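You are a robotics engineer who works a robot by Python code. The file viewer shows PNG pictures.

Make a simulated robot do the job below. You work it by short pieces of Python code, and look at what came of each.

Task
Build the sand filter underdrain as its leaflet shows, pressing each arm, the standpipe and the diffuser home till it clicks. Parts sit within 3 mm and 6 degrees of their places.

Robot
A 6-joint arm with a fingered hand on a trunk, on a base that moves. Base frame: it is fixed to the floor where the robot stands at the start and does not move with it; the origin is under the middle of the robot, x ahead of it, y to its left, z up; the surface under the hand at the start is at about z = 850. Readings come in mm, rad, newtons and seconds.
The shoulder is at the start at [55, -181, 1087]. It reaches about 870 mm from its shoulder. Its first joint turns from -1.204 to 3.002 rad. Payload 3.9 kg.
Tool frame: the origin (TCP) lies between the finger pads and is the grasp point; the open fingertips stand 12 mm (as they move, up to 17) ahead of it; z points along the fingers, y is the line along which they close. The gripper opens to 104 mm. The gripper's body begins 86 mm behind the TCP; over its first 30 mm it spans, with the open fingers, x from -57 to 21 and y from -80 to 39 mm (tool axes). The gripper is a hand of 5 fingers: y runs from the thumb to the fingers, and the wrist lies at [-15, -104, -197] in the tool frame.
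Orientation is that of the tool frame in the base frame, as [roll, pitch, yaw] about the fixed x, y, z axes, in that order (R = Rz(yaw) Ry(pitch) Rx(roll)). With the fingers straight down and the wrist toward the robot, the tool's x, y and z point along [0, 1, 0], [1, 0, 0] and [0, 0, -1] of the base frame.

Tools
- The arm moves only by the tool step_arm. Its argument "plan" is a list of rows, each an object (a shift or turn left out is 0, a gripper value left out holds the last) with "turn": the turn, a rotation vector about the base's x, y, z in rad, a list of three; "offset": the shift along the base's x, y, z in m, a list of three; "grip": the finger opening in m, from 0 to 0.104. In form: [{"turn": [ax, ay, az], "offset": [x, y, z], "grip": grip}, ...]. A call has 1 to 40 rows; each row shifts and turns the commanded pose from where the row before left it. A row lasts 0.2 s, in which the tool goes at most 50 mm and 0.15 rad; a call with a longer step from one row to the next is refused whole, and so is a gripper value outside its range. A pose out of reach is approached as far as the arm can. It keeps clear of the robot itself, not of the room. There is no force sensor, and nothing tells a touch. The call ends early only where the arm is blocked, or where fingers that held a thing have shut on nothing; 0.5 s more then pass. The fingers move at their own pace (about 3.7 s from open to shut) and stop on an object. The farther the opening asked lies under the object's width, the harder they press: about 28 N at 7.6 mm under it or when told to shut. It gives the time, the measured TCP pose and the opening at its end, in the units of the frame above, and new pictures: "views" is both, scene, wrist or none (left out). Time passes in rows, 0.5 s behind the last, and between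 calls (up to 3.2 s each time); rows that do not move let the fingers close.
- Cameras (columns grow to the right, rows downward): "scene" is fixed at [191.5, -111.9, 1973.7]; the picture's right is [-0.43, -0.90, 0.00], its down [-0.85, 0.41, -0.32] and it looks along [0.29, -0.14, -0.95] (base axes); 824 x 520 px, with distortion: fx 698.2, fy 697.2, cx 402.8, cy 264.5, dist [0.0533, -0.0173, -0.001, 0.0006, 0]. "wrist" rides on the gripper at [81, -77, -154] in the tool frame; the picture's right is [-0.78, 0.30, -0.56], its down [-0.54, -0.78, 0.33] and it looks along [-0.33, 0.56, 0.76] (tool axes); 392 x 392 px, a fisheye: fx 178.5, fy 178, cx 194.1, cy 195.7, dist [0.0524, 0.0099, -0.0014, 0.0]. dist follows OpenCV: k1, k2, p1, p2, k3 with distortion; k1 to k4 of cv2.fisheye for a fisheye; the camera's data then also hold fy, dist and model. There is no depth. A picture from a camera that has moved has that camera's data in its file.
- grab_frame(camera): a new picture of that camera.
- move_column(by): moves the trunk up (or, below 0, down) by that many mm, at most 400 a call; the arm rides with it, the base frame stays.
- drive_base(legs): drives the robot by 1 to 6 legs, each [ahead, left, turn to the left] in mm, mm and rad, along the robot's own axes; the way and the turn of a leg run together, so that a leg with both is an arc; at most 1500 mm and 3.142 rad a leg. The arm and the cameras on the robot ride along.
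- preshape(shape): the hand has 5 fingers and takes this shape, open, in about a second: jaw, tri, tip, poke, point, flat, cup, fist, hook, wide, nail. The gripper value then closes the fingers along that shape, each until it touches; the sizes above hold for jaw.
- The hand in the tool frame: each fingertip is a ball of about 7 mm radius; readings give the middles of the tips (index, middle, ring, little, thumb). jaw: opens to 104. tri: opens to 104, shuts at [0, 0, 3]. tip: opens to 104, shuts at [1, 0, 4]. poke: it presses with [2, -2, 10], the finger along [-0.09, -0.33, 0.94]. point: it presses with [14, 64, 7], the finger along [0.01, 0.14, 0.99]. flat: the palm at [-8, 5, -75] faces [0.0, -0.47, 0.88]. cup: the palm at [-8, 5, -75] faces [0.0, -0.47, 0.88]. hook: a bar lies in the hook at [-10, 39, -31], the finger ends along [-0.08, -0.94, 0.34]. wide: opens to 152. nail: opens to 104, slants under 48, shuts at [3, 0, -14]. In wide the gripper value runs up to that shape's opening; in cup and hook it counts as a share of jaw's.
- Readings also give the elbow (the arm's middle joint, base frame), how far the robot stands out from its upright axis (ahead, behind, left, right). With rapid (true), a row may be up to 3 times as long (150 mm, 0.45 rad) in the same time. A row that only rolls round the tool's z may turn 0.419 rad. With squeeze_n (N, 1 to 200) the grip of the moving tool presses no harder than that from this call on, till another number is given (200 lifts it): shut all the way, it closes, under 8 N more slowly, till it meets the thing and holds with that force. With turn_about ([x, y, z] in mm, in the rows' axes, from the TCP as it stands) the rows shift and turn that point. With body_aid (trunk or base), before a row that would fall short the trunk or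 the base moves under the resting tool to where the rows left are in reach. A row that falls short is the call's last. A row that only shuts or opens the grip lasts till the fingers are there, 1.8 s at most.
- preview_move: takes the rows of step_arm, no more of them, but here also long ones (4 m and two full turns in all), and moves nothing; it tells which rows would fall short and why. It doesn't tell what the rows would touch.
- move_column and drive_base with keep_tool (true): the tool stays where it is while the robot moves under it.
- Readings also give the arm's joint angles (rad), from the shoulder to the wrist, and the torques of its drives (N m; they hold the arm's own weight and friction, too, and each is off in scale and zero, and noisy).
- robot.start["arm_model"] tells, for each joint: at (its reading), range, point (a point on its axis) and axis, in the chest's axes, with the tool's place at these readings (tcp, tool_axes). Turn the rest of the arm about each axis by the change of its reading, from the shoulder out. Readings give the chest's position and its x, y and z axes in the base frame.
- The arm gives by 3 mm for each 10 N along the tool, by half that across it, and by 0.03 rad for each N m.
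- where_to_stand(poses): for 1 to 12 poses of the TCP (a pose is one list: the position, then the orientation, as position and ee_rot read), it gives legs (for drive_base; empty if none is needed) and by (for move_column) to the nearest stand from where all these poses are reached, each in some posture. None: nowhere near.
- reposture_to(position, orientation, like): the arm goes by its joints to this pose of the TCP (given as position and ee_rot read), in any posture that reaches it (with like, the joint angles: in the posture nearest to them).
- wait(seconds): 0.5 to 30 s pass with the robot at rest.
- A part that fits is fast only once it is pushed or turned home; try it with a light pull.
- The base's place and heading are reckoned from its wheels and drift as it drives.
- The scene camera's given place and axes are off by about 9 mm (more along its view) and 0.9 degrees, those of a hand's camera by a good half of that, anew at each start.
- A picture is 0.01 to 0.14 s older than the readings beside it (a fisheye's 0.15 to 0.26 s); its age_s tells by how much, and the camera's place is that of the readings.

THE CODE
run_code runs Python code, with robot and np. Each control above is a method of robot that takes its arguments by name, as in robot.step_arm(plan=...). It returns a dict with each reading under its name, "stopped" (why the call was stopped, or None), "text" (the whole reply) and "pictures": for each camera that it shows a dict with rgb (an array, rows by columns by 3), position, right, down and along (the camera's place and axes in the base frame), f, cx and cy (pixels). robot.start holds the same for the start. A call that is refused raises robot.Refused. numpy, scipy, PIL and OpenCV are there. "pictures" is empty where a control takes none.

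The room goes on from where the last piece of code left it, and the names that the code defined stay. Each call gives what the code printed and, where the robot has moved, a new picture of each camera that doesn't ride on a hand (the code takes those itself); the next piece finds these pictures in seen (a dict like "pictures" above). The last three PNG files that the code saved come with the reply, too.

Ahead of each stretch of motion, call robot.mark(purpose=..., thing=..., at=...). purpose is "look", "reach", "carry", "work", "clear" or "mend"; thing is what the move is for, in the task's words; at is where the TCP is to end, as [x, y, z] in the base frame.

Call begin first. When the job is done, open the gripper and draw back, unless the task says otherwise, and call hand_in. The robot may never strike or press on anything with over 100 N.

Request:
begin()

```text
The code runs in /workdir/runs/start0.
time_s: 0.0
position: [298.3, -582.3, 1206.7]
ee_rot: [-3.14, -0.002, 1.57]
grip_width: 103.4
shape: jaw
fingertips: [[5.8, 58.3, 3.3], [-10.4, 59.2, 4.5], [-28.1, 59.3, 1.3], [-43.1, 56.4, -18.9], [0.2, -59.3, 1.3]]
joint angles: [1.038, 1.861, 0.0, 1.564, 1.857, -1.792, -0.009]
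joint torques: [1.16, 10.43, -0.2, -0.08, -0.55, 0.81, -0.01]
elbow: [4.4, -495.3, 1171.5]
trunk travel left (down, up): [-200.0, 257.0]
robot x, y, heading: [-1.3, 1.0, 0.006]
stands out: [373.0, 284.0, 284.0, 644.0]
chest position: [17.2, -5.2, 1092.5]
chest axes: [[0.9849, 0.0008, -0.173], [0.0, 1.0, 0.0044], [0.173, -0.0043, 0.9849]]
at 0 s; pictures: scene
```

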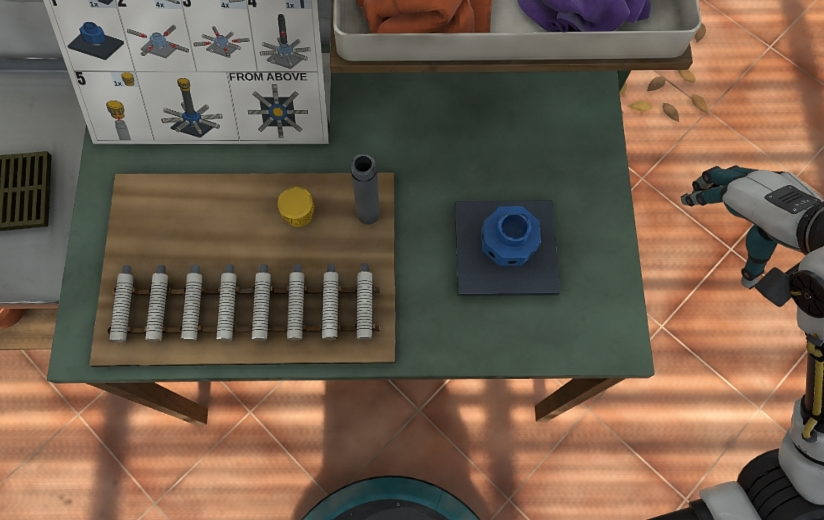

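```python
import cv2, json
from PIL import Image
s=robot.start
for k,v in s.items():
    if k not in('pictures',): print(k, v)
for k,v in s['pictures'].items():
    print(k,{a:b for a,b in v.items() if a!='rgb'})
r=robot.grab_frame(camera='scene'); sc=r['pictures']['scene']
im=Image.fromarray(sc['rgb'])
im.crop((40,0,340,150)).resize((1800,900),Image.LANCZOS).save('a.png')
im.crop((80,140,580,380)).resize((2000,960),Image.LANCZOS).save('b.png')
r=robot.grab_frame(camera='wrist'); w=r['pictures']['wrist']
print({a:b for a,b in w.items() if a!='rgb'})
Image.fromarray(w['rgb']).resize((980,980),Image.LANCZOS).save('c.png')
```

```text
stopped None
text time_s: 0.0
position: [298.3, -582.3, 1206.7]
ee_rot: [-3.14, -0.002, 1.57]
grip_width: 103.4
shape: jaw
fingertips: [[5.8, 58.3, 3.3], [-10.4, 59.2, 4.5], [-28.1, 59.3, 1.3], [-43.1, 56.4, -18.9], [0.2, -59.3, 1.3]]
joint angles: [1.038, 1.861, 0.0, 1.564, 1.857, -1.792, -0.009]
joint torques: [1.16, 10.43, -0.2, -0.08, -0.55, 0.81, -0.01]
elbow: [4.4, -495.3, 1171.5]
trunk travel left (down, up): [-200.0, 257.0]
robot x, y, heading: [-1.3, 1.0, 0.006]
stands out: [373.0, 284.0, 284.0, 644.0]
chest position: [17.2, -5.2, 1092.5]
chest axes: [[0.9849, 0.0008, -0.173], [0.0, 1.0, 0.0044], [0.173, -0.0043, 0.9849]]
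time_s 0.0
position [298.3, -582.3, 1206.7]
ee_rot [-3.14, -0.002, 1.57]
grip_width 103.4
shape jaw
fingertips [[5.8, 58.3, 3.3], [-10.4, 59.2, 4.5], [-28.1, 59.3, 1.3], [-43.1, 56.4, -18.9], [0.2, -59.3, 1.3]]
joint angles [1.038, 1.861, 0.0, 1.564, 1.857, -1.792, -0.009]
joint torques [1.16, 10.43, -0.2, -0.08, -0.55, 0.81, -0.01]
elbow [4.4, -495.3, 1171.5]
trunk travel left (down, up) [-200.0, 257.0]
robot x, y, heading [-1.3, 1.0, 0.006]
stands out [373.0, 284.0, 284.0, 644.0]
chest position [17.2, -5.2, 1092.5]
chest axes [[0.9849, 0.0008, -0.173], [0.0, 1.0, 0.0044], [0.173, -0.0043, 0.9849]]
arm_model {'at': [1.0383, 1.86087, 0.0, 1.56416, 1.85668, -1.79228, -0.00925], 'range': [[-1.15192, 2.96706], [-0.40143, 2.56563], [0.0, 0.0], [0.03491, 2.51327], [-2.86234, 2.86234], [-2.00713, 2.00713], [-3.00197, 3.00197]], 'point': [[39.2, -106.8, 1.5], [39.2, -176.5, 1.8], [14.6, -271.5, 16.6], [-27.5, -493.2, 76.9], [14.0, -522.1, 164.9], [117.7, -584.5, 342.7], [157.9, -584.8, 305.2]], 'axis': [[-0.0008, -1.0, 0.0043], [-0.5072, -0.0034, -0.8618], [0.0, 0.0, 0.0], [-0.8256, 0.2888, 0.4848], [0.5056, -0.003, 0.8628], [-0.0076, -1.0, 0.001], [0.7306, -0.0062, -0.6828]], 'slides': [False, False, False, False, False, False, False], 'tcp': [254.7, -571.0, 166.3], 'tool_axes': [[0.0013, 1.0, -0.0077], [0.985, 0.0, 0.1725], [0.1725, -0.0078, -0.985]]}
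scene {'position': array([ 191.5, -111.9, 1973.7]), 'right': array([-0.4313, -0.9022,  0.    ]), 'down': array([-0.8536,  0.4081, -0.3239]), 'along': array([ 0.2922, -0.1397, -0.9461]), 'f': 698.2, 'cx': 402.8, 'cy': 264.5, 'fy': 697.2, 'dist': array([ 0.0533, -0.0173, -0.001 ,  0.0006,  0.    ]), 'model': 'radial', 'age_s': 0.029}
wrist {'position': array([ 218.9, -499.9, 1359.9]), 'right': array([ 0.2974, -0.7767,  0.5553]), 'down': array([-0.7771, -0.5348, -0.3316]), 'along': array([ 0.5546, -0.3329, -0.7626]), 'f': 178.5, 'cx': 194.1, 'cy': 195.7, 'fy': 178.0, 'dist': array([ 0.0524,  0.0099, -0.0014,  0.    ]), 'model': 'fisheye', 'age_s': 0.228}
{'position': array([ 218.9, -499.9, 1359.9]), 'right': array([ 0.2974, -0.7767,  0.5553]), 'down': array([-0.7771, -0.5348, -0.3316]), 'along': array([ 0.5546, -0.3329, -0.7626]), 'f': 178.5, 'cx': 194.1, 'cy': 195.7, 'fy': 178.0, 'dist': array([ 0.0524,  0.0099, -0.0014,  0.    ]), 'model': 'fisheye', 'age_s': 0.228}
at 0 s; pictures: a.png, b.png, c.png
```

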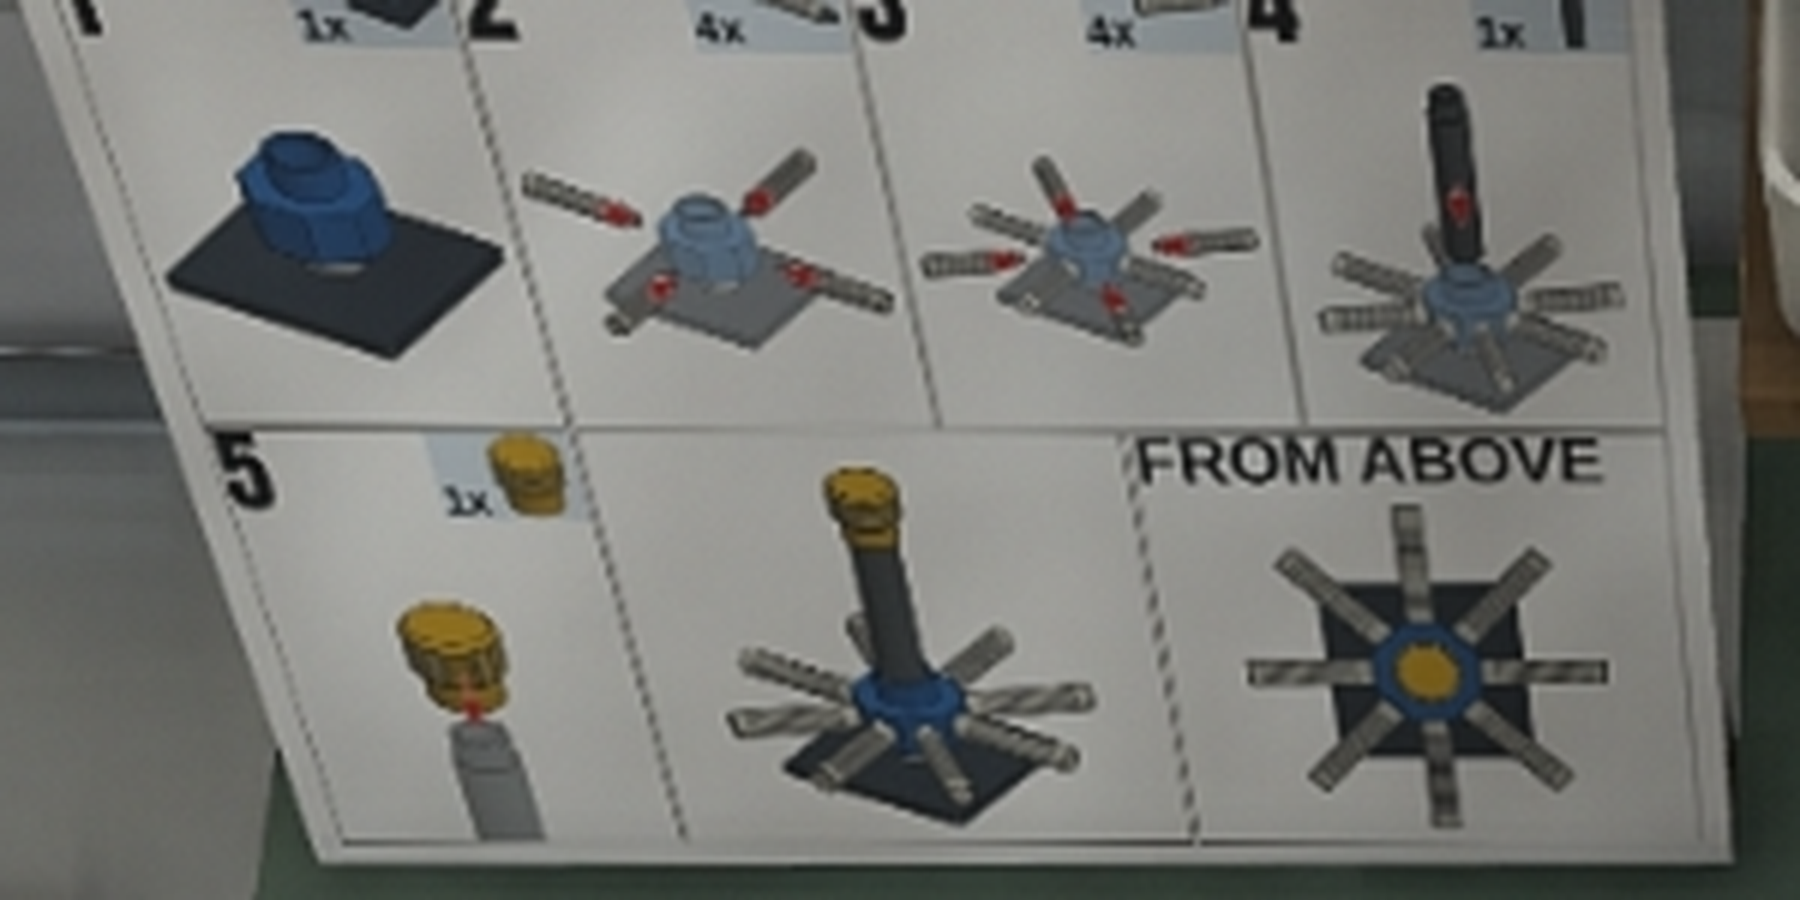

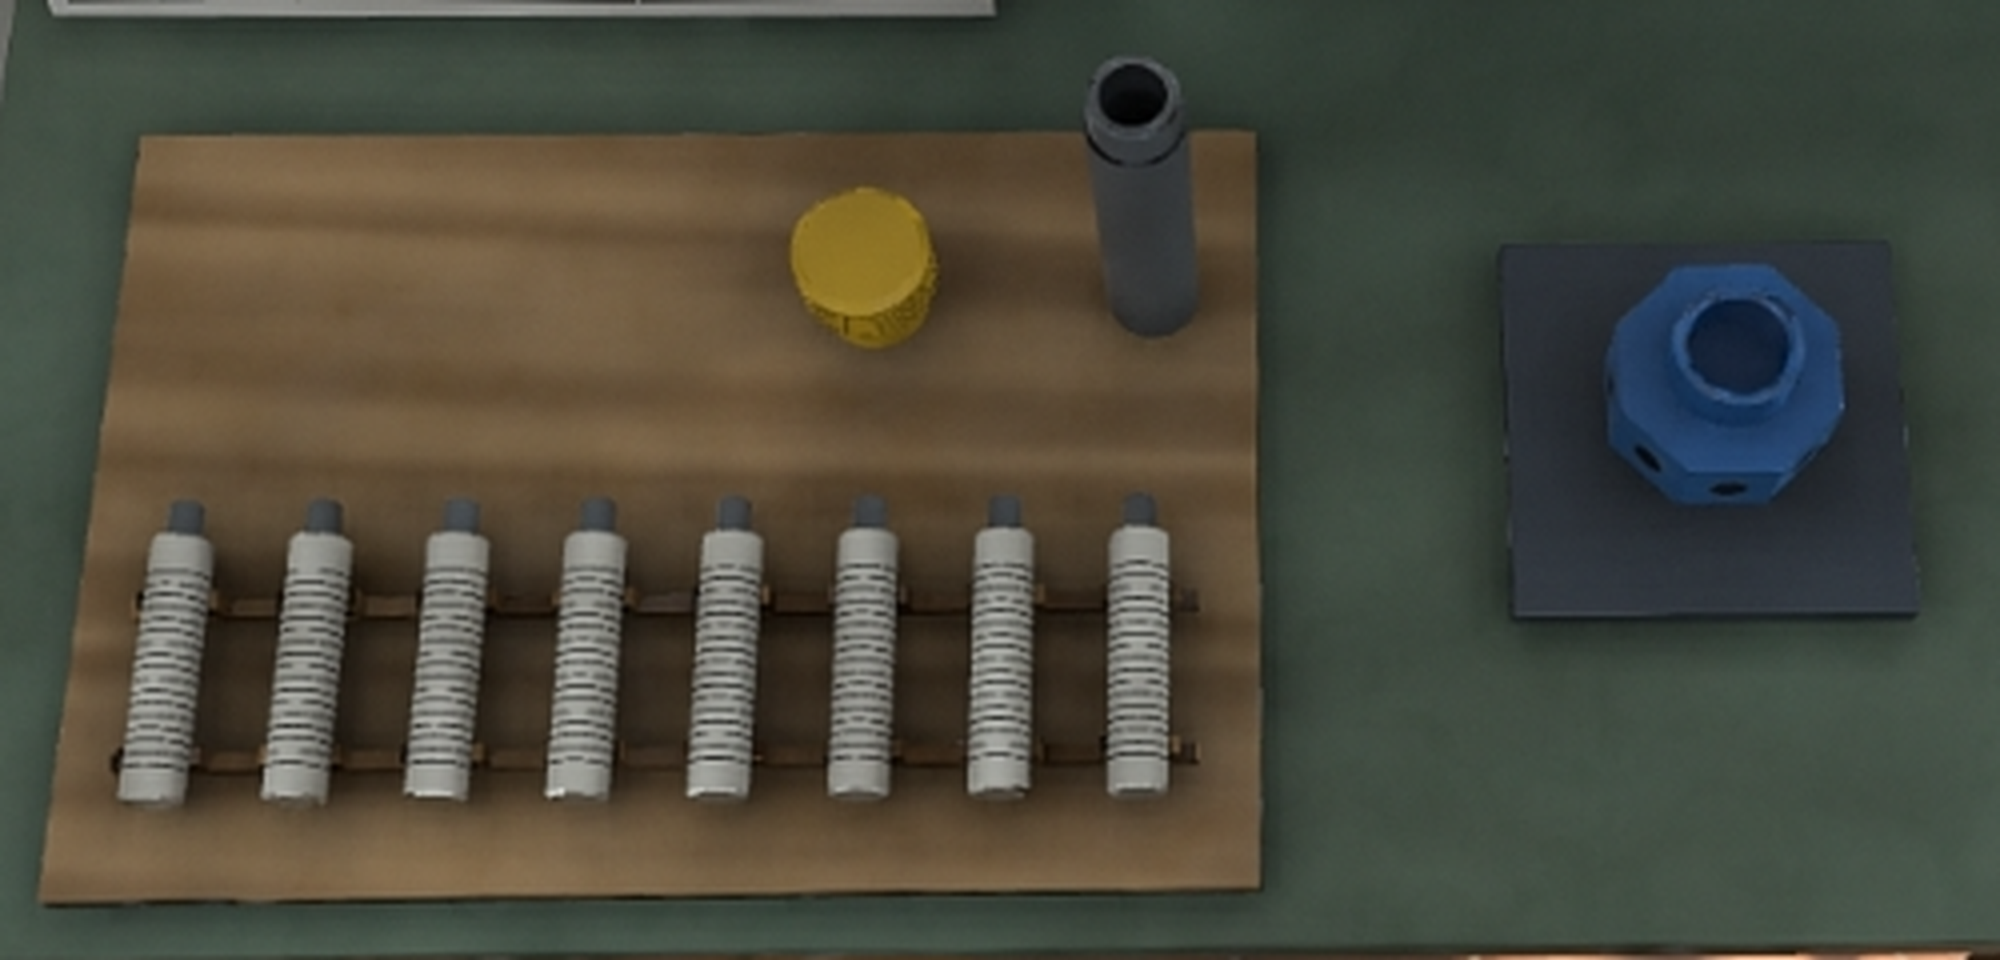

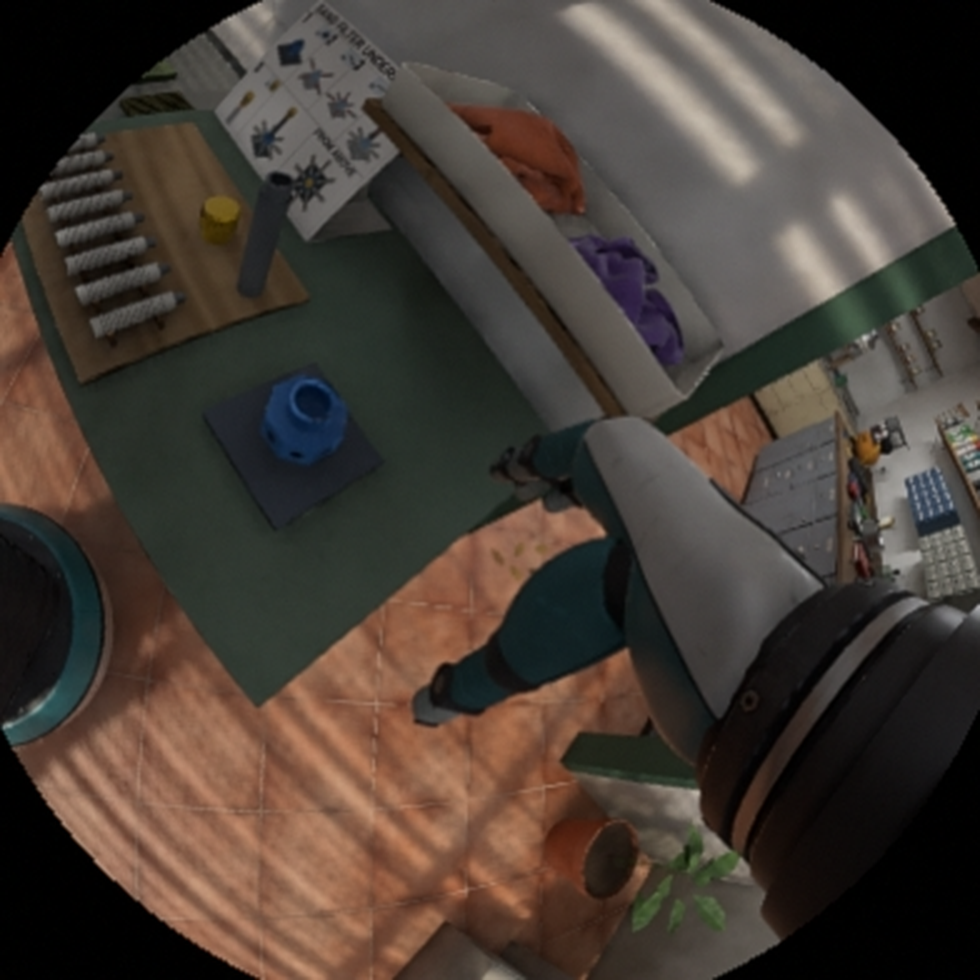

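```python
from scipy.spatial.transform import Rotation as Rot
from scipy.optimize import least_squares
np.set_printoptions(precision=2,suppress=True,linewidth=160)
def camR(c): return np.array([c['right'],c['down'],c['along']],float).T
def Kof(c): return np.array([[c['f'],0,c['cx']],[0,c['fy'],c['cy']],[0,0,1.]])
def ray(c,uv):
    uv=np.array(uv,float).reshape(-1,1,2)
    if c['model']=='fisheye':
        x=(uv[:,0,0]-c['cx'])/c['f']; y=(uv[:,0,1]-c['cy'])/c['fy']; td=np.hypot(x,y); k=c['dist']; t=td.copy()
        for _ in range(20):
            f=t*(1+k[0]*t**2+k[1]*t**4+k[2]*t**6+k[3]*t**8)-td
            t-=f/(1+3*k[0]*t**2+5*k[1]*t**4+7*k[2]*t**6+9*k[3]*t**8)
        d=np.c_[np.sin(t)*x/np.maximum(td,1e-9),np.sin(t)*y/np.maximum(td,1e-9),np.cos(t)]
    else:
        p=cv2.undistortPoints(uv,Kof(c),np.array(c['dist']))[:,0]; d=np.c_[p,np.ones(len(p))]
    d=d@camR(c).T
    return d/np.linalg.norm(d,axis=1)[:,None]
def proj(c,P):
    P=np.array(P,float).reshape(-1,3); q=(P-c['position'])@camR(c)
    if c['model']=='fisheye':
        r=np.hypot(q[:,0],q[:,1]); t=np.arctan2(r,q[:,2]); k=c['dist']
        td=t*(1+k[0]*t**2+k[1]*t**4+k[2]*t**6+k[3]*t**8)
        return np.c_[c['cx']+c['f']*td*q[:,0]/np.maximum(r,1e-9),c['cy']+c['fy']*td*q[:,1]/np.maximum(r,1e-9)]
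    x=q[:,0]/q[:,2]; y=q[:,1]/q[:,2]; k1,k2,p1,p2,k3=c['dist']; r2=x*x+y*y; rad=1+k1*r2+k2*r2**2+k3*r2**3
    return np.c_[c['cx']+c['f']*(x*rad+2*p1*x*y+p2*(r2+2*x*x)),c['cy']+c['fy']*(y*rad+p1*(r2+2*y*y)+2*p2*x*y)]
def onz(c,uv,z):
    d=ray(c,uv); return c['position']+d*((z-c['position'][2])/d[:,2])[:,None]
def tri(obs):
    A=np.zeros((3,3));b=np.zeros(3)
    for c,uv in obs:
        d=ray(c,uv)[0]; M=np.eye(3)-np.outer(d,d); A+=M; b+=M@c['position']
    X=np.linalg.solve(A,b)
    return X,[ (proj(c,X)[0]-uv) for c,uv in obs]
def avg(cam,n=6):
    ims=[]
    for i in range(n):
        p=robot.grab_frame(camera=cam)['pictures'][cam]; ims.append(p['rgb'].astype(float))
    p=dict(p); p['rgb']=np.clip(np.mean(ims,0),0,255); p['sd']=np.std(ims,0).mean()
    return p
def crop(c,box,sc_=8,name='a.png',pts=None,lines=None,gain=1.0,grid=10,gamma=1.0):
    x0,y0,x1,y1=[int(v) for v in box]
    M=np.array([[sc_,0,-(x0)*sc_+ (sc_-1)/2],[0,sc_,-(y0)*sc_+(sc_-1)/2]],float)
    src=np.clip(255*(np.asarray(c['rgb'],np.float32)/255*gain)**gamma,0,255).astype(np.float32)
    im=np.clip(cv2.warpAffine(src,M,((x1-x0)*sc_,(y1-y0)*sc_),flags=cv2.INTER_CUBIC),0,255).astype(np.uint8).copy()
    T=lambda p:(np.array(p)@M[:,:2].T+M[:,2])
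    if grid:
        for x in range((x0//grid+1)*grid,x1,grid):
            u=int(T([x,0])[0]); cv2.line(im,(u,0),(u,8),(255,255,0),1); cv2.putText(im,str(x),(u-12,20),0,0.4,(255,255,0),1)
        for y in range((y0//grid+1)*grid,y1,grid):
            v=int(T([0,y])[1]); cv2.line(im,(0,v),(8,v),(255,255,0),1); cv2.putText(im,str(y),(10,v+4),0,0.4,(255,255,0),1)
    if pts is not None:
        for p in pts:
            q=T(p); cv2.circle(im,(int(round(q[0])),int(round(q[1]))),2,(255,0,0),-1)
    if lines is not None:
        for L in lines:
            cv2.polylines(im,[np.round(T(L)*16).astype(np.int32)],False,(255,40,40),1,cv2.LINE_AA,4)
    if name: Image.fromarray(im).save(name)
    return im
S0=avg('scene',10); W0=avg('wrist',10)
print(S0['sd'],W0['sd'])
crop(S0,(445,190,570,305),10,'a.png',gain=1.6)
crop(W0,(70,130,165,220),12,'b.png',gain=1.8)
crop(W0,(10,0,170,160),8,'c.png',gain=1.5)
print(onz(S0,[[48,380],[653,374],[620,72],[90,364],[395,361],[394,173],[115,174],[458,294],[559,293],[552,200],[455,201]],850))
```

```text
0.7157288447961976 3.24887495185438
[[ 606.3   315.56  850.  ]
 [ 197.94 -559.26  850.  ]
 [ 706.02 -805.33  850.  ]
 [ 602.46  248.78  850.  ]
 [ 394.42 -194.87  850.  ]
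 [ 700.74 -338.    850.  ]
 [ 909.72  107.44  850.  ]
 [ 451.42 -338.71  850.  ]
 [ 380.28 -491.74  850.  ]
 [ 533.69 -565.    850.  ]
 [ 605.42 -411.27  850.  ]]
at 0 s; pictures: a.png, b.png, c.png
```

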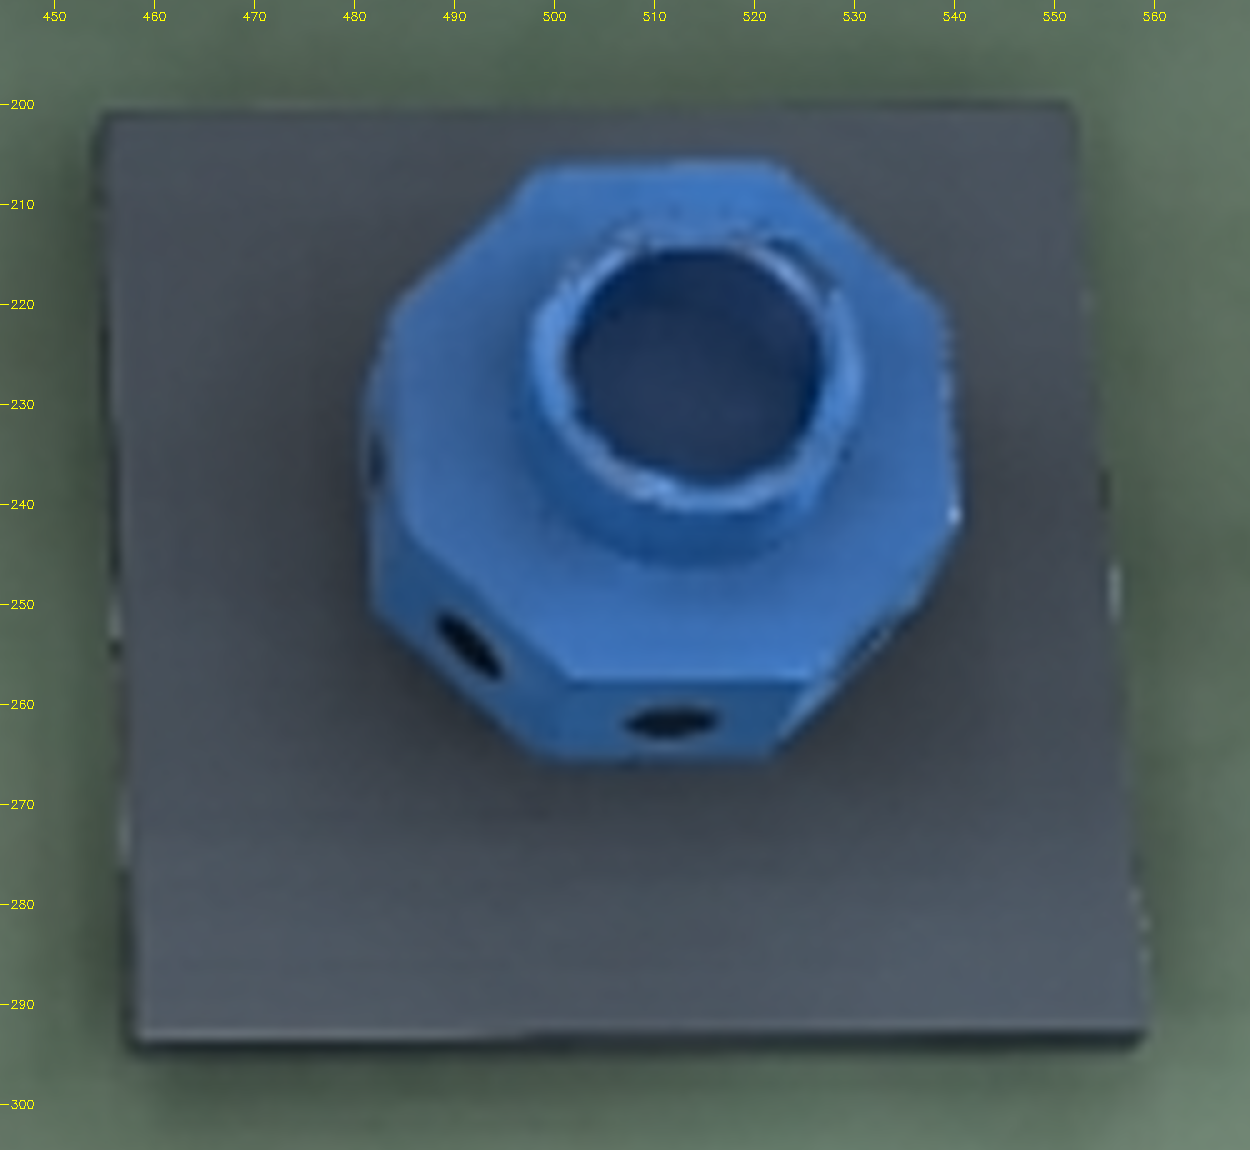

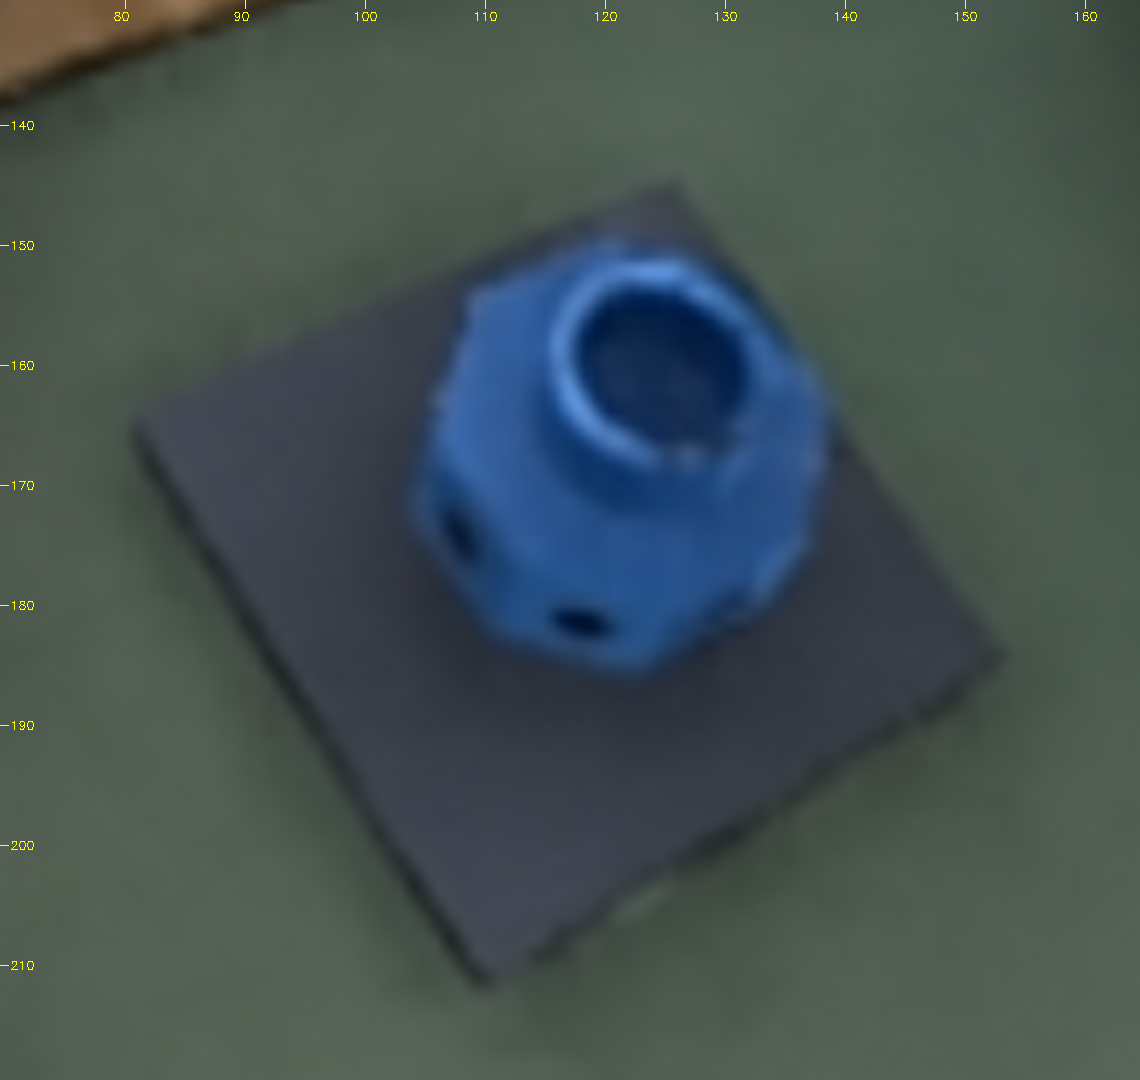

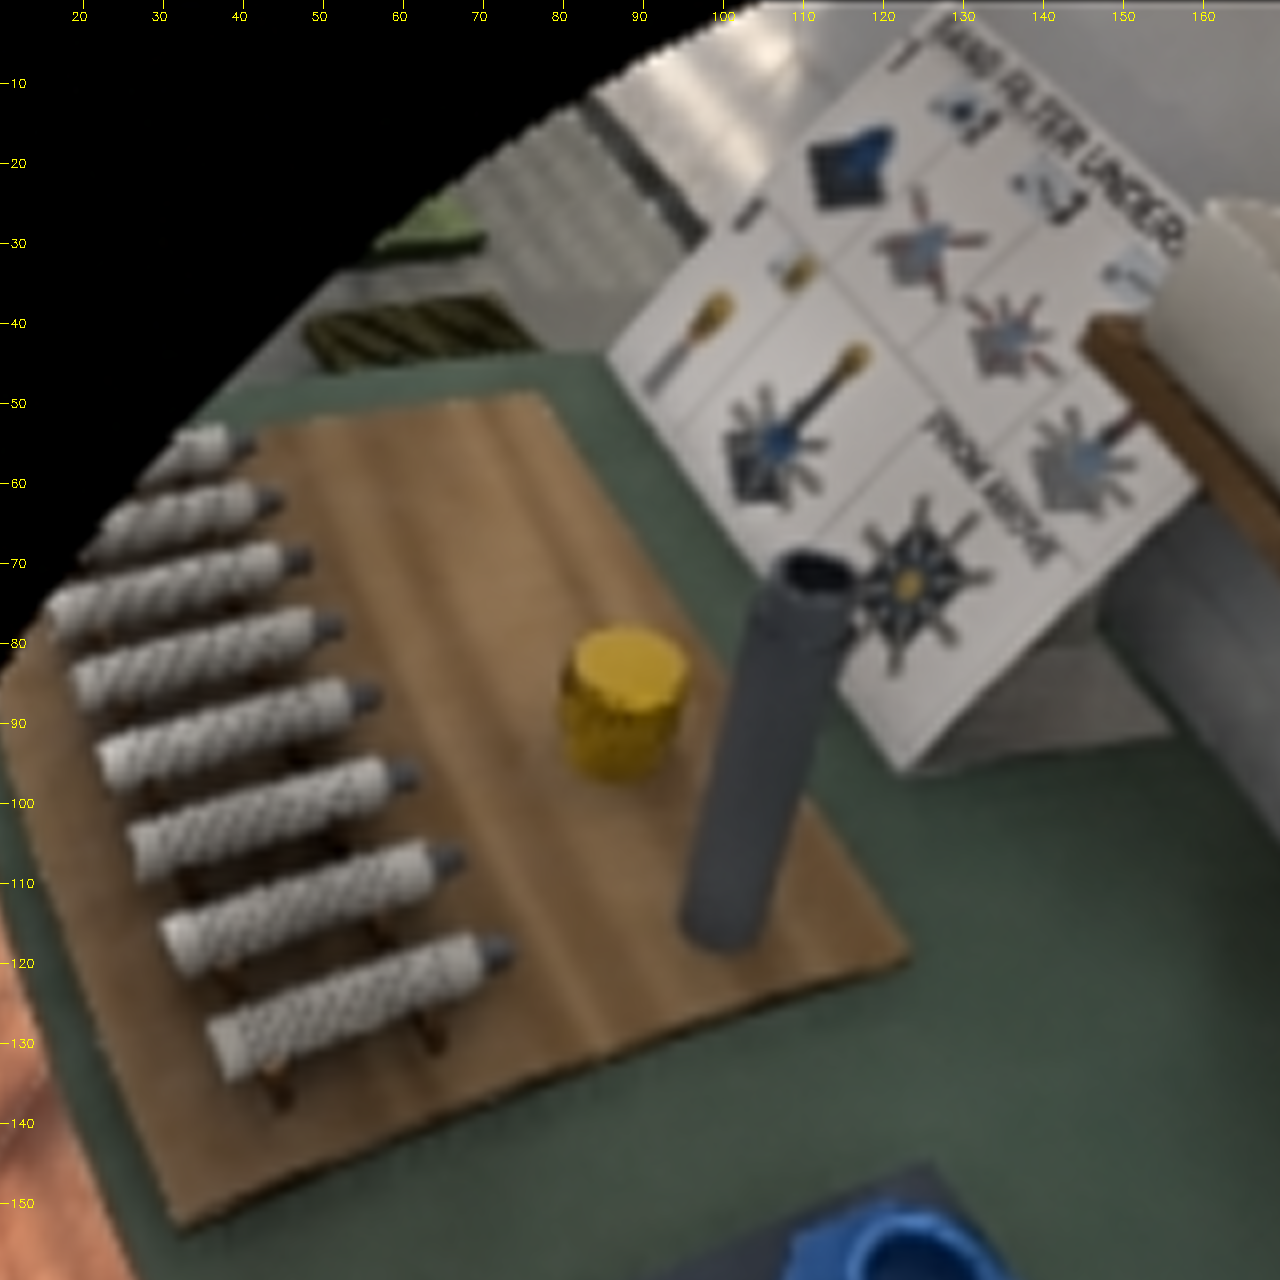

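```python
crop(S0,(265,145,405,235),10,'a.png',gain=1.5)
crop(S0,(270,255,405,370),10,'b.png',gain=1.3)
crop(S0,(80,255,250,372),8,'c.png',gain=1.3)
for nm,a,b in [('plate FL',(457.8,293.3),(80.8,164.7)),('plate FR',(559.3,292.3),(110.3,211.3)),('plate BR',(552,200),(153,184)),('plate BL',(455,201.3),(125.8,144.7)),
   ('collar',(514.2,226),(124.6,160.3)),('hole F',(511.6,261.7),(107.8,174)),('board FR',(395,361),(32,153)),('board BR',(394,173),(123.5,118.5)),('board BL',(115,174),(77,48.5)),
   ('pipe top',(363,163.5),(112,71.2)),('diff top',(295,202.5),(88.3,83)),('spig8',(364.5,264.5),(74,119)),('table FR',(653,374),(103.5,282)),('shelf L',(331,66),(145,42)),('shelf R',(691,62),(250,168))]:
    X,e=tri([(S0,a),(W0,b)]); print(nm,X,np.ravel(e))
```

```text
plate FL [ 454.64 -341.06  837.65] [ 0.03  0.56  0.25 -0.19]
plate FR [ 382.48 -497.05  836.01] [ 0.05  0.64  0.29 -0.24]
plate BR [ 535.69 -567.57  845.27] [ 0.18 -0.42 -0.22  0.04]
plate BL [ 607.82 -413.22  843.97] [ 0.13 -0.46 -0.24  0.06]
collar [ 494.27 -454.25  934.21] [-0.03  0.14  0.07 -0.05]
hole F [ 452.98 -434.5   890.78] [-0.02  0.29  0.14 -0.1 ]
board FR [ 394.58 -195.25  839.  ] [ 0.24  1.13  0.46 -0.42]
board BR [ 703.15 -339.21  845.44] [ 0.07 -0.22 -0.11  0.02]
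board BL [912.74 107.99 846.04] [ 0.05 -0.27 -0.12  0.04]
pipe top [ 649.33 -265.21 1038.69] [ 0.04 -0.09 -0.06  0.01]
diff top [ 701.42 -155.35  897.85] [ 0.05 -0.26 -0.13  0.04]
spig8 [ 564.24 -218.42  857.99] [ 0.02 -0.16 -0.09  0.03]
table FR [ 196.05 -575.24  811.08] [ 0.94  1.03  0.17 -0.76]
shelf L [ 770.28 -273.84 1115.74] [-0.56  1.34  0.65 -0.07]
shelf R [ 543.41 -713.71 1141.15] [-4.24  2.1   2.18  0.9 ]
at 0 s; pictures: a.png, b.png, c.png
```

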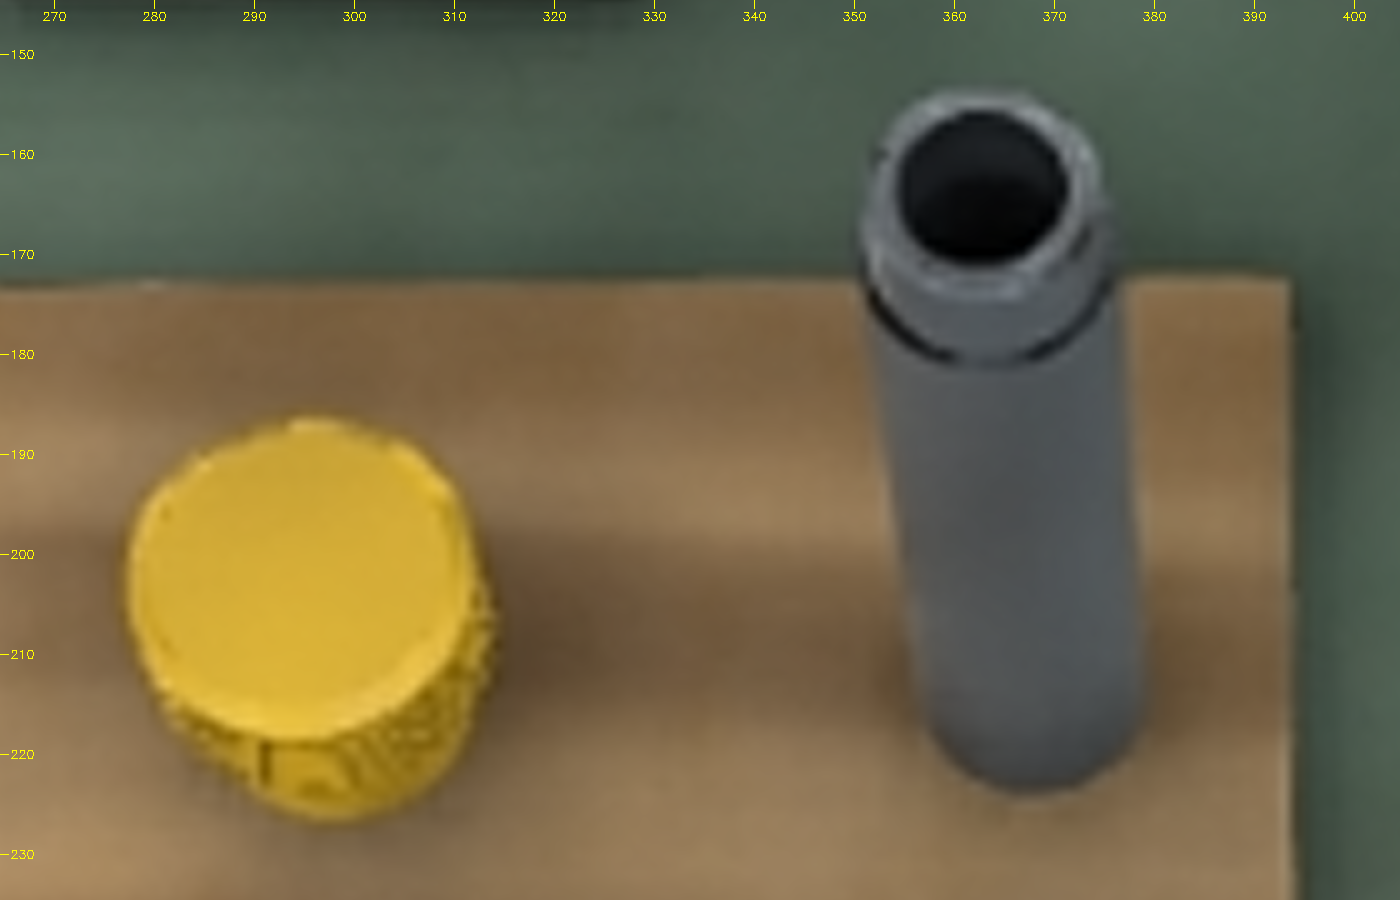

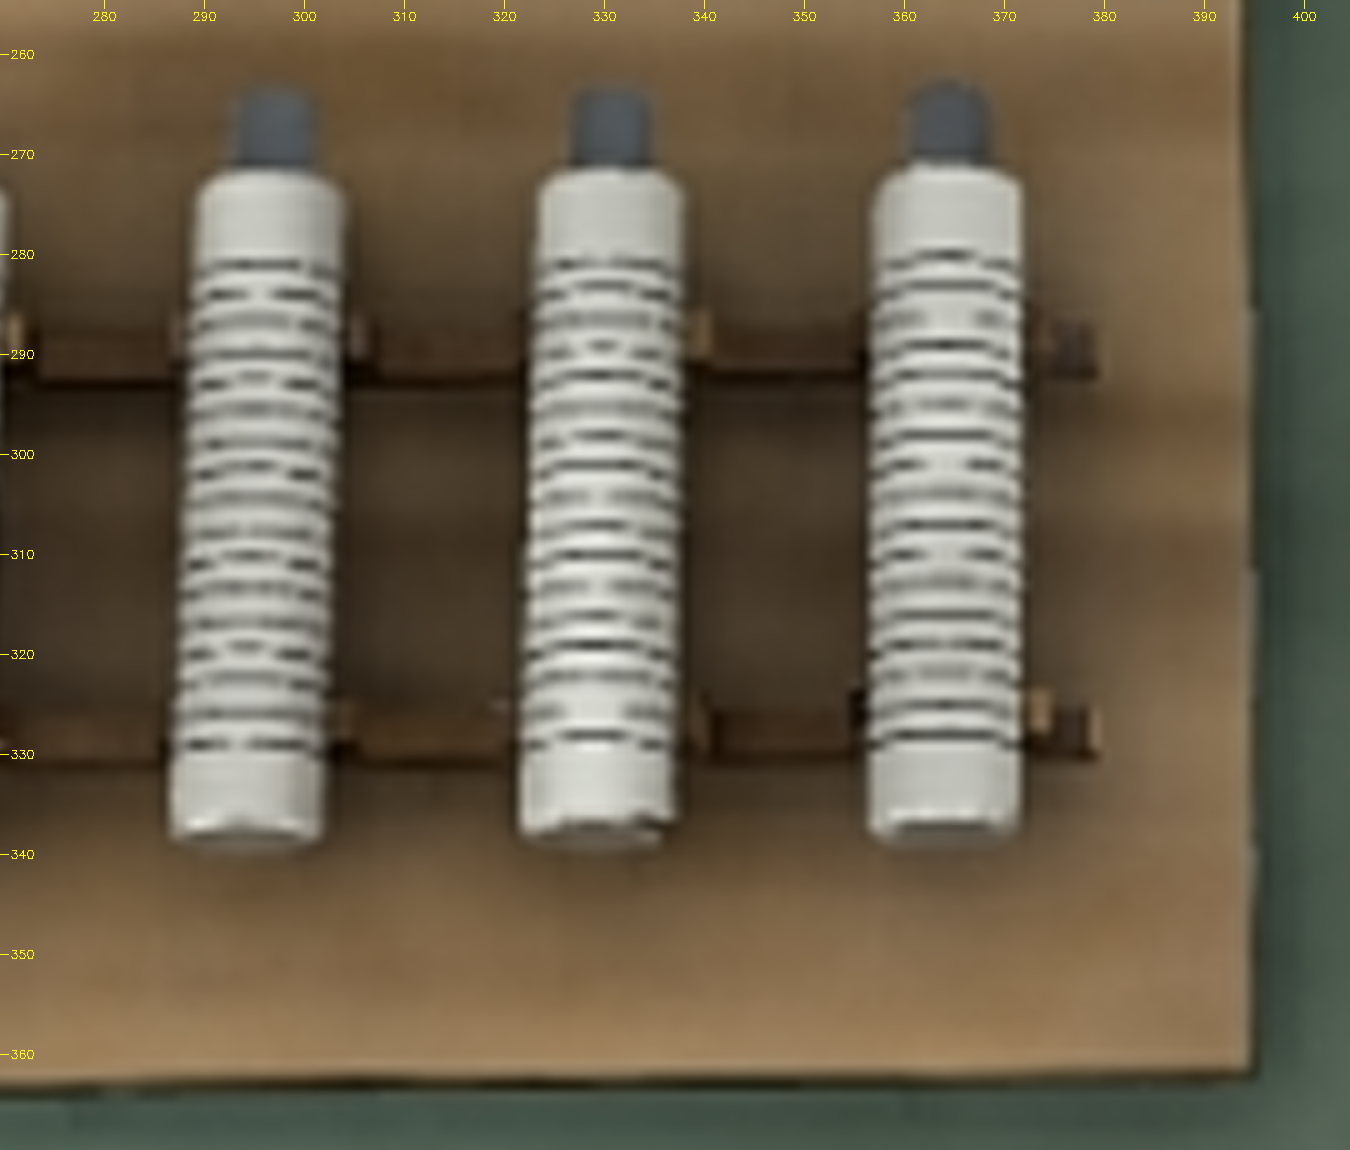

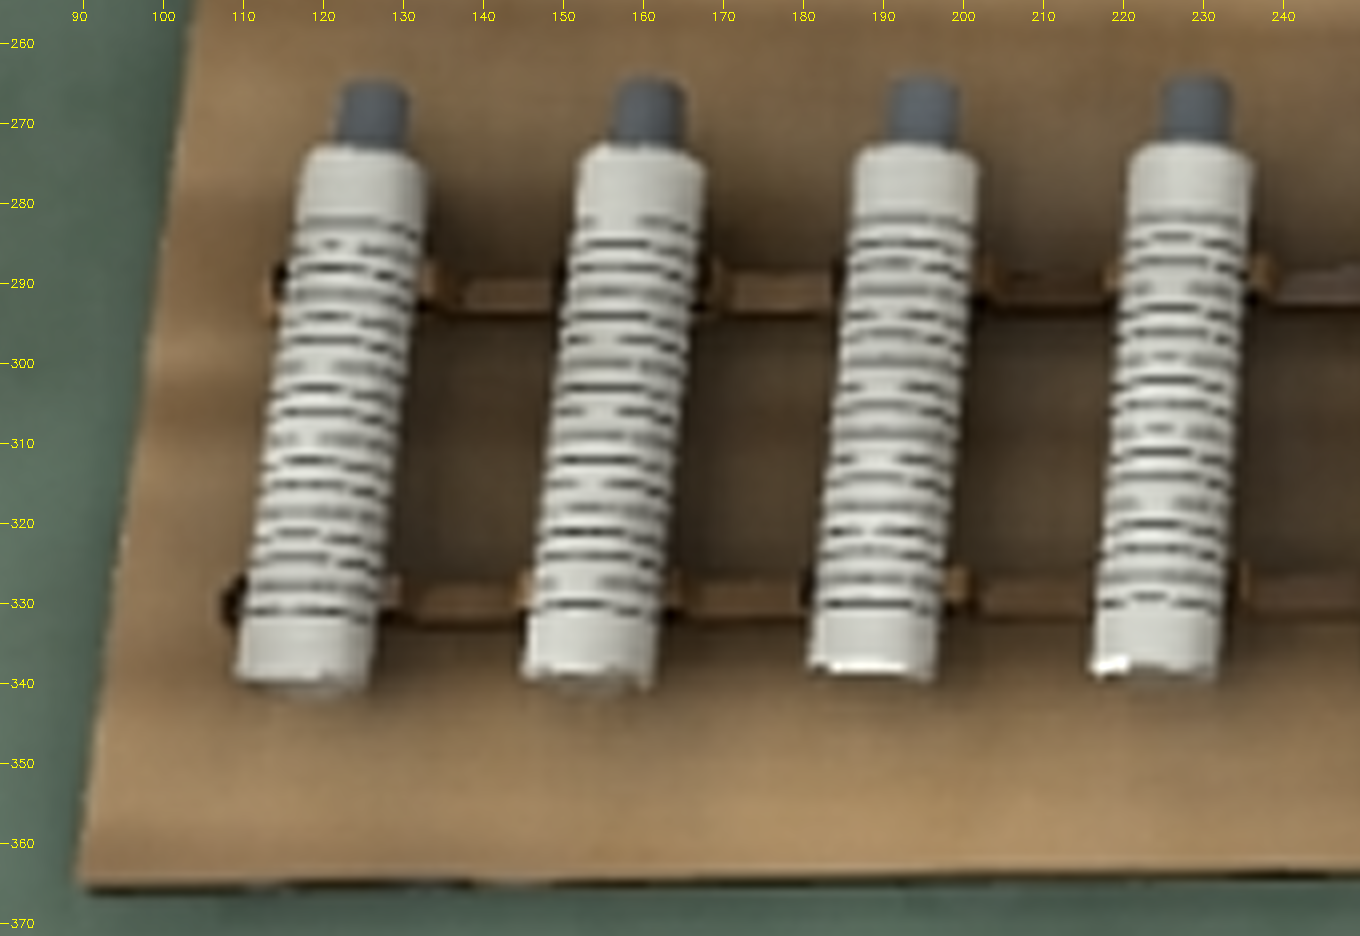

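```python
AM=robot.start['arm_model']
q0=np.array(AM['at']); QP=np.array(AM['point']); QA=np.array(AM['axis']); QR=np.array(AM['range'])
T0=np.array(AM['tcp']); R0=Rot.from_matrix(np.array(AM['tool_axes']).T).as_matrix()
JI=[0,1,3,4,5,6]
def rv(v):
    v=np.asarray(v,float); t=np.linalg.norm(v)
    if t<1e-12: return np.eye(3)
    k=v/t; K=np.array([[0,-k[2],k[1]],[k[2],0,-k[0]],[-k[1],k[0],0]])
    return np.eye(3)+np.sin(t)*K+(1-np.cos(t))*K@K
def lg(R): return Rot.from_matrix(R).as_rotvec()
def fk(q,ch,full=False):
    R=ch[1].copy(); t=ch[0].copy(); ax=[];pt=[]
    for j in JI:
        a=QA[j]/np.linalg.norm(QA[j]); ax.append(R@a); pt.append(R@QP[j]+t)
        Rj=rv(a*(q[j]-q0[j])); t=t+R@(QP[j]-Rj@QP[j]); R=R@Rj
    p=R@T0+t; Rt=R@R0
    return (p,Rt,np.array(ax),np.array(pt)) if full else (p,Rt)
def ik(p,R,q,ch,it=40):
    q=np.array(q,float)
    for _ in range(it):
        pp,RR,ax,pt=fk(q,ch,True)
        e=np.r_[(p-pp)/300,lg(R@RR.T)]
        if np.linalg.norm(e)<1e-4: break
        J=np.vstack([np.cross(ax,pp-pt).T/300,ax.T])
        dq=np.linalg.solve(J.T@J+1e-4*np.eye(6),J.T@e); m=np.abs(dq).max()
        q[JI]+=dq*min(1,0.4/m)
    return q,np.linalg.norm(e)
def margin(q): return np.min(np.minimum(q-QR[:,0],QR[:,1]-q)[JI])
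def chest(r): return (np.array(r['chest position'],float),Rot.from_matrix(np.array(r['chest axes']).T).as_matrix())
def pose(r): return np.array(r['position'],float),Rot.from_euler('xyz',r['ee_rot']).as_matrix()
ch0=chest(robot.start)
print(fk(q0,ch0,True))
RD=np.array([[0,1,0],[1,0,0],[0,0,-1.]]).T
def Rz(d): return rv([0,0,np.radians(d)])
def hand(psi,roll=0,pitch=0): # roll>0 brings the wrist over the TCP
    return Rz(psi)@RD@rv([np.radians(roll),0,0])@rv([0,np.radians(pitch),0])
print(hand(0,20)@np.array([-15,-104,-197]))
def eul(R): return Rot.from_matrix(R).as_euler('xyz')
def dirv(d): return np.array([np.cos(np.radians(d)),np.sin(np.radians(d)),0])
HUB=np.array([494,-454,897.])
print(onz(S0,[[364.3,311],[120.7,312]],865))
poses=[]
for k in range(8):
    th=-25+45*k
    poses.append(list(HUB-dirv(th)*130)+list(eul(hand(th+90,15))))
for p in onz(S0,[[364.3,311],[120.7,312]],865): poses.append(list(p)+list(eul(hand(65,0))))
print(robot.where_to_stand(poses=[[float(x) for x in p] for p in poses])['text'])
for p in poses: print(np.array(p),robot.where_to_stand(poses=[[float(x) for x in p]])['text'].replace('\n',' | '))
```

```text
(array([ 296.84, -576.71, 1209.72]), array([[-0.,  1., -0.],
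       [ 1.,  0., -0.],
       [-0., -0., -1.]]), array([[-0.  , -1.  , -0.  ],
       [-0.65, -0.  , -0.76],
       [-0.73,  0.29,  0.62],
       [ 0.65, -0.01,  0.76],
       [-0.01, -1.  , -0.  ],
       [ 0.6 , -0.  , -0.8 ]]), array([[  56.07, -111.97, 1086.73],
       [  56.12, -181.68, 1086.72],
       [   3.43, -498.75, 1170.83],
       [  59.53, -528.  , 1250.2 ],
       [ 192.43, -591.08, 1407.1 ],
       [ 225.53, -591.19, 1363.21]]))
[-30.35 -15.   220.69]
[[ 488.3  -183.78  865.  ]
 [ 658.    174.17  865.  ]]
legs: None
by: None
[ 376.18 -399.06  897.     -2.88    0.      2.71] legs: [] | by: 100.0
[ 371.84 -498.46  897.     -2.88    0.     -2.79] legs: [] | by: 0.0
[ 439.06 -571.82  897.     -2.88    0.     -2.01] legs: [[75.0, -75.0, 0.0]] | by: 0.0
[ 538.46 -576.16  897.     -2.88    0.     -1.22] legs: [[150.0, -75.0, 0.0]] | by: 0.0
[ 611.82 -508.94  897.     -2.88    0.     -0.44] legs: [[150.0, 0.0, 0.0]] | by: 0.0
[ 616.16 -409.54  897.     -2.88    0.      0.35] legs: [[75.0, 0.0, 0.0]] | by: -100.0
[ 548.94 -336.18  897.     -2.88    0.      1.13] legs: [] | by: 100.0
[ 449.54 -331.84  897.     -2.88    0.      1.92] legs: [] | by: 0.0
[ 488.3  -183.78  865.     -3.14    0.      2.71] legs: [] | by: 0.0
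[658.   174.17 865.    -3.14   0.     2.71] legs: [[75.0, 150.0, 0.0]] | by: 0.0
at 0 s; pictures: scene
```

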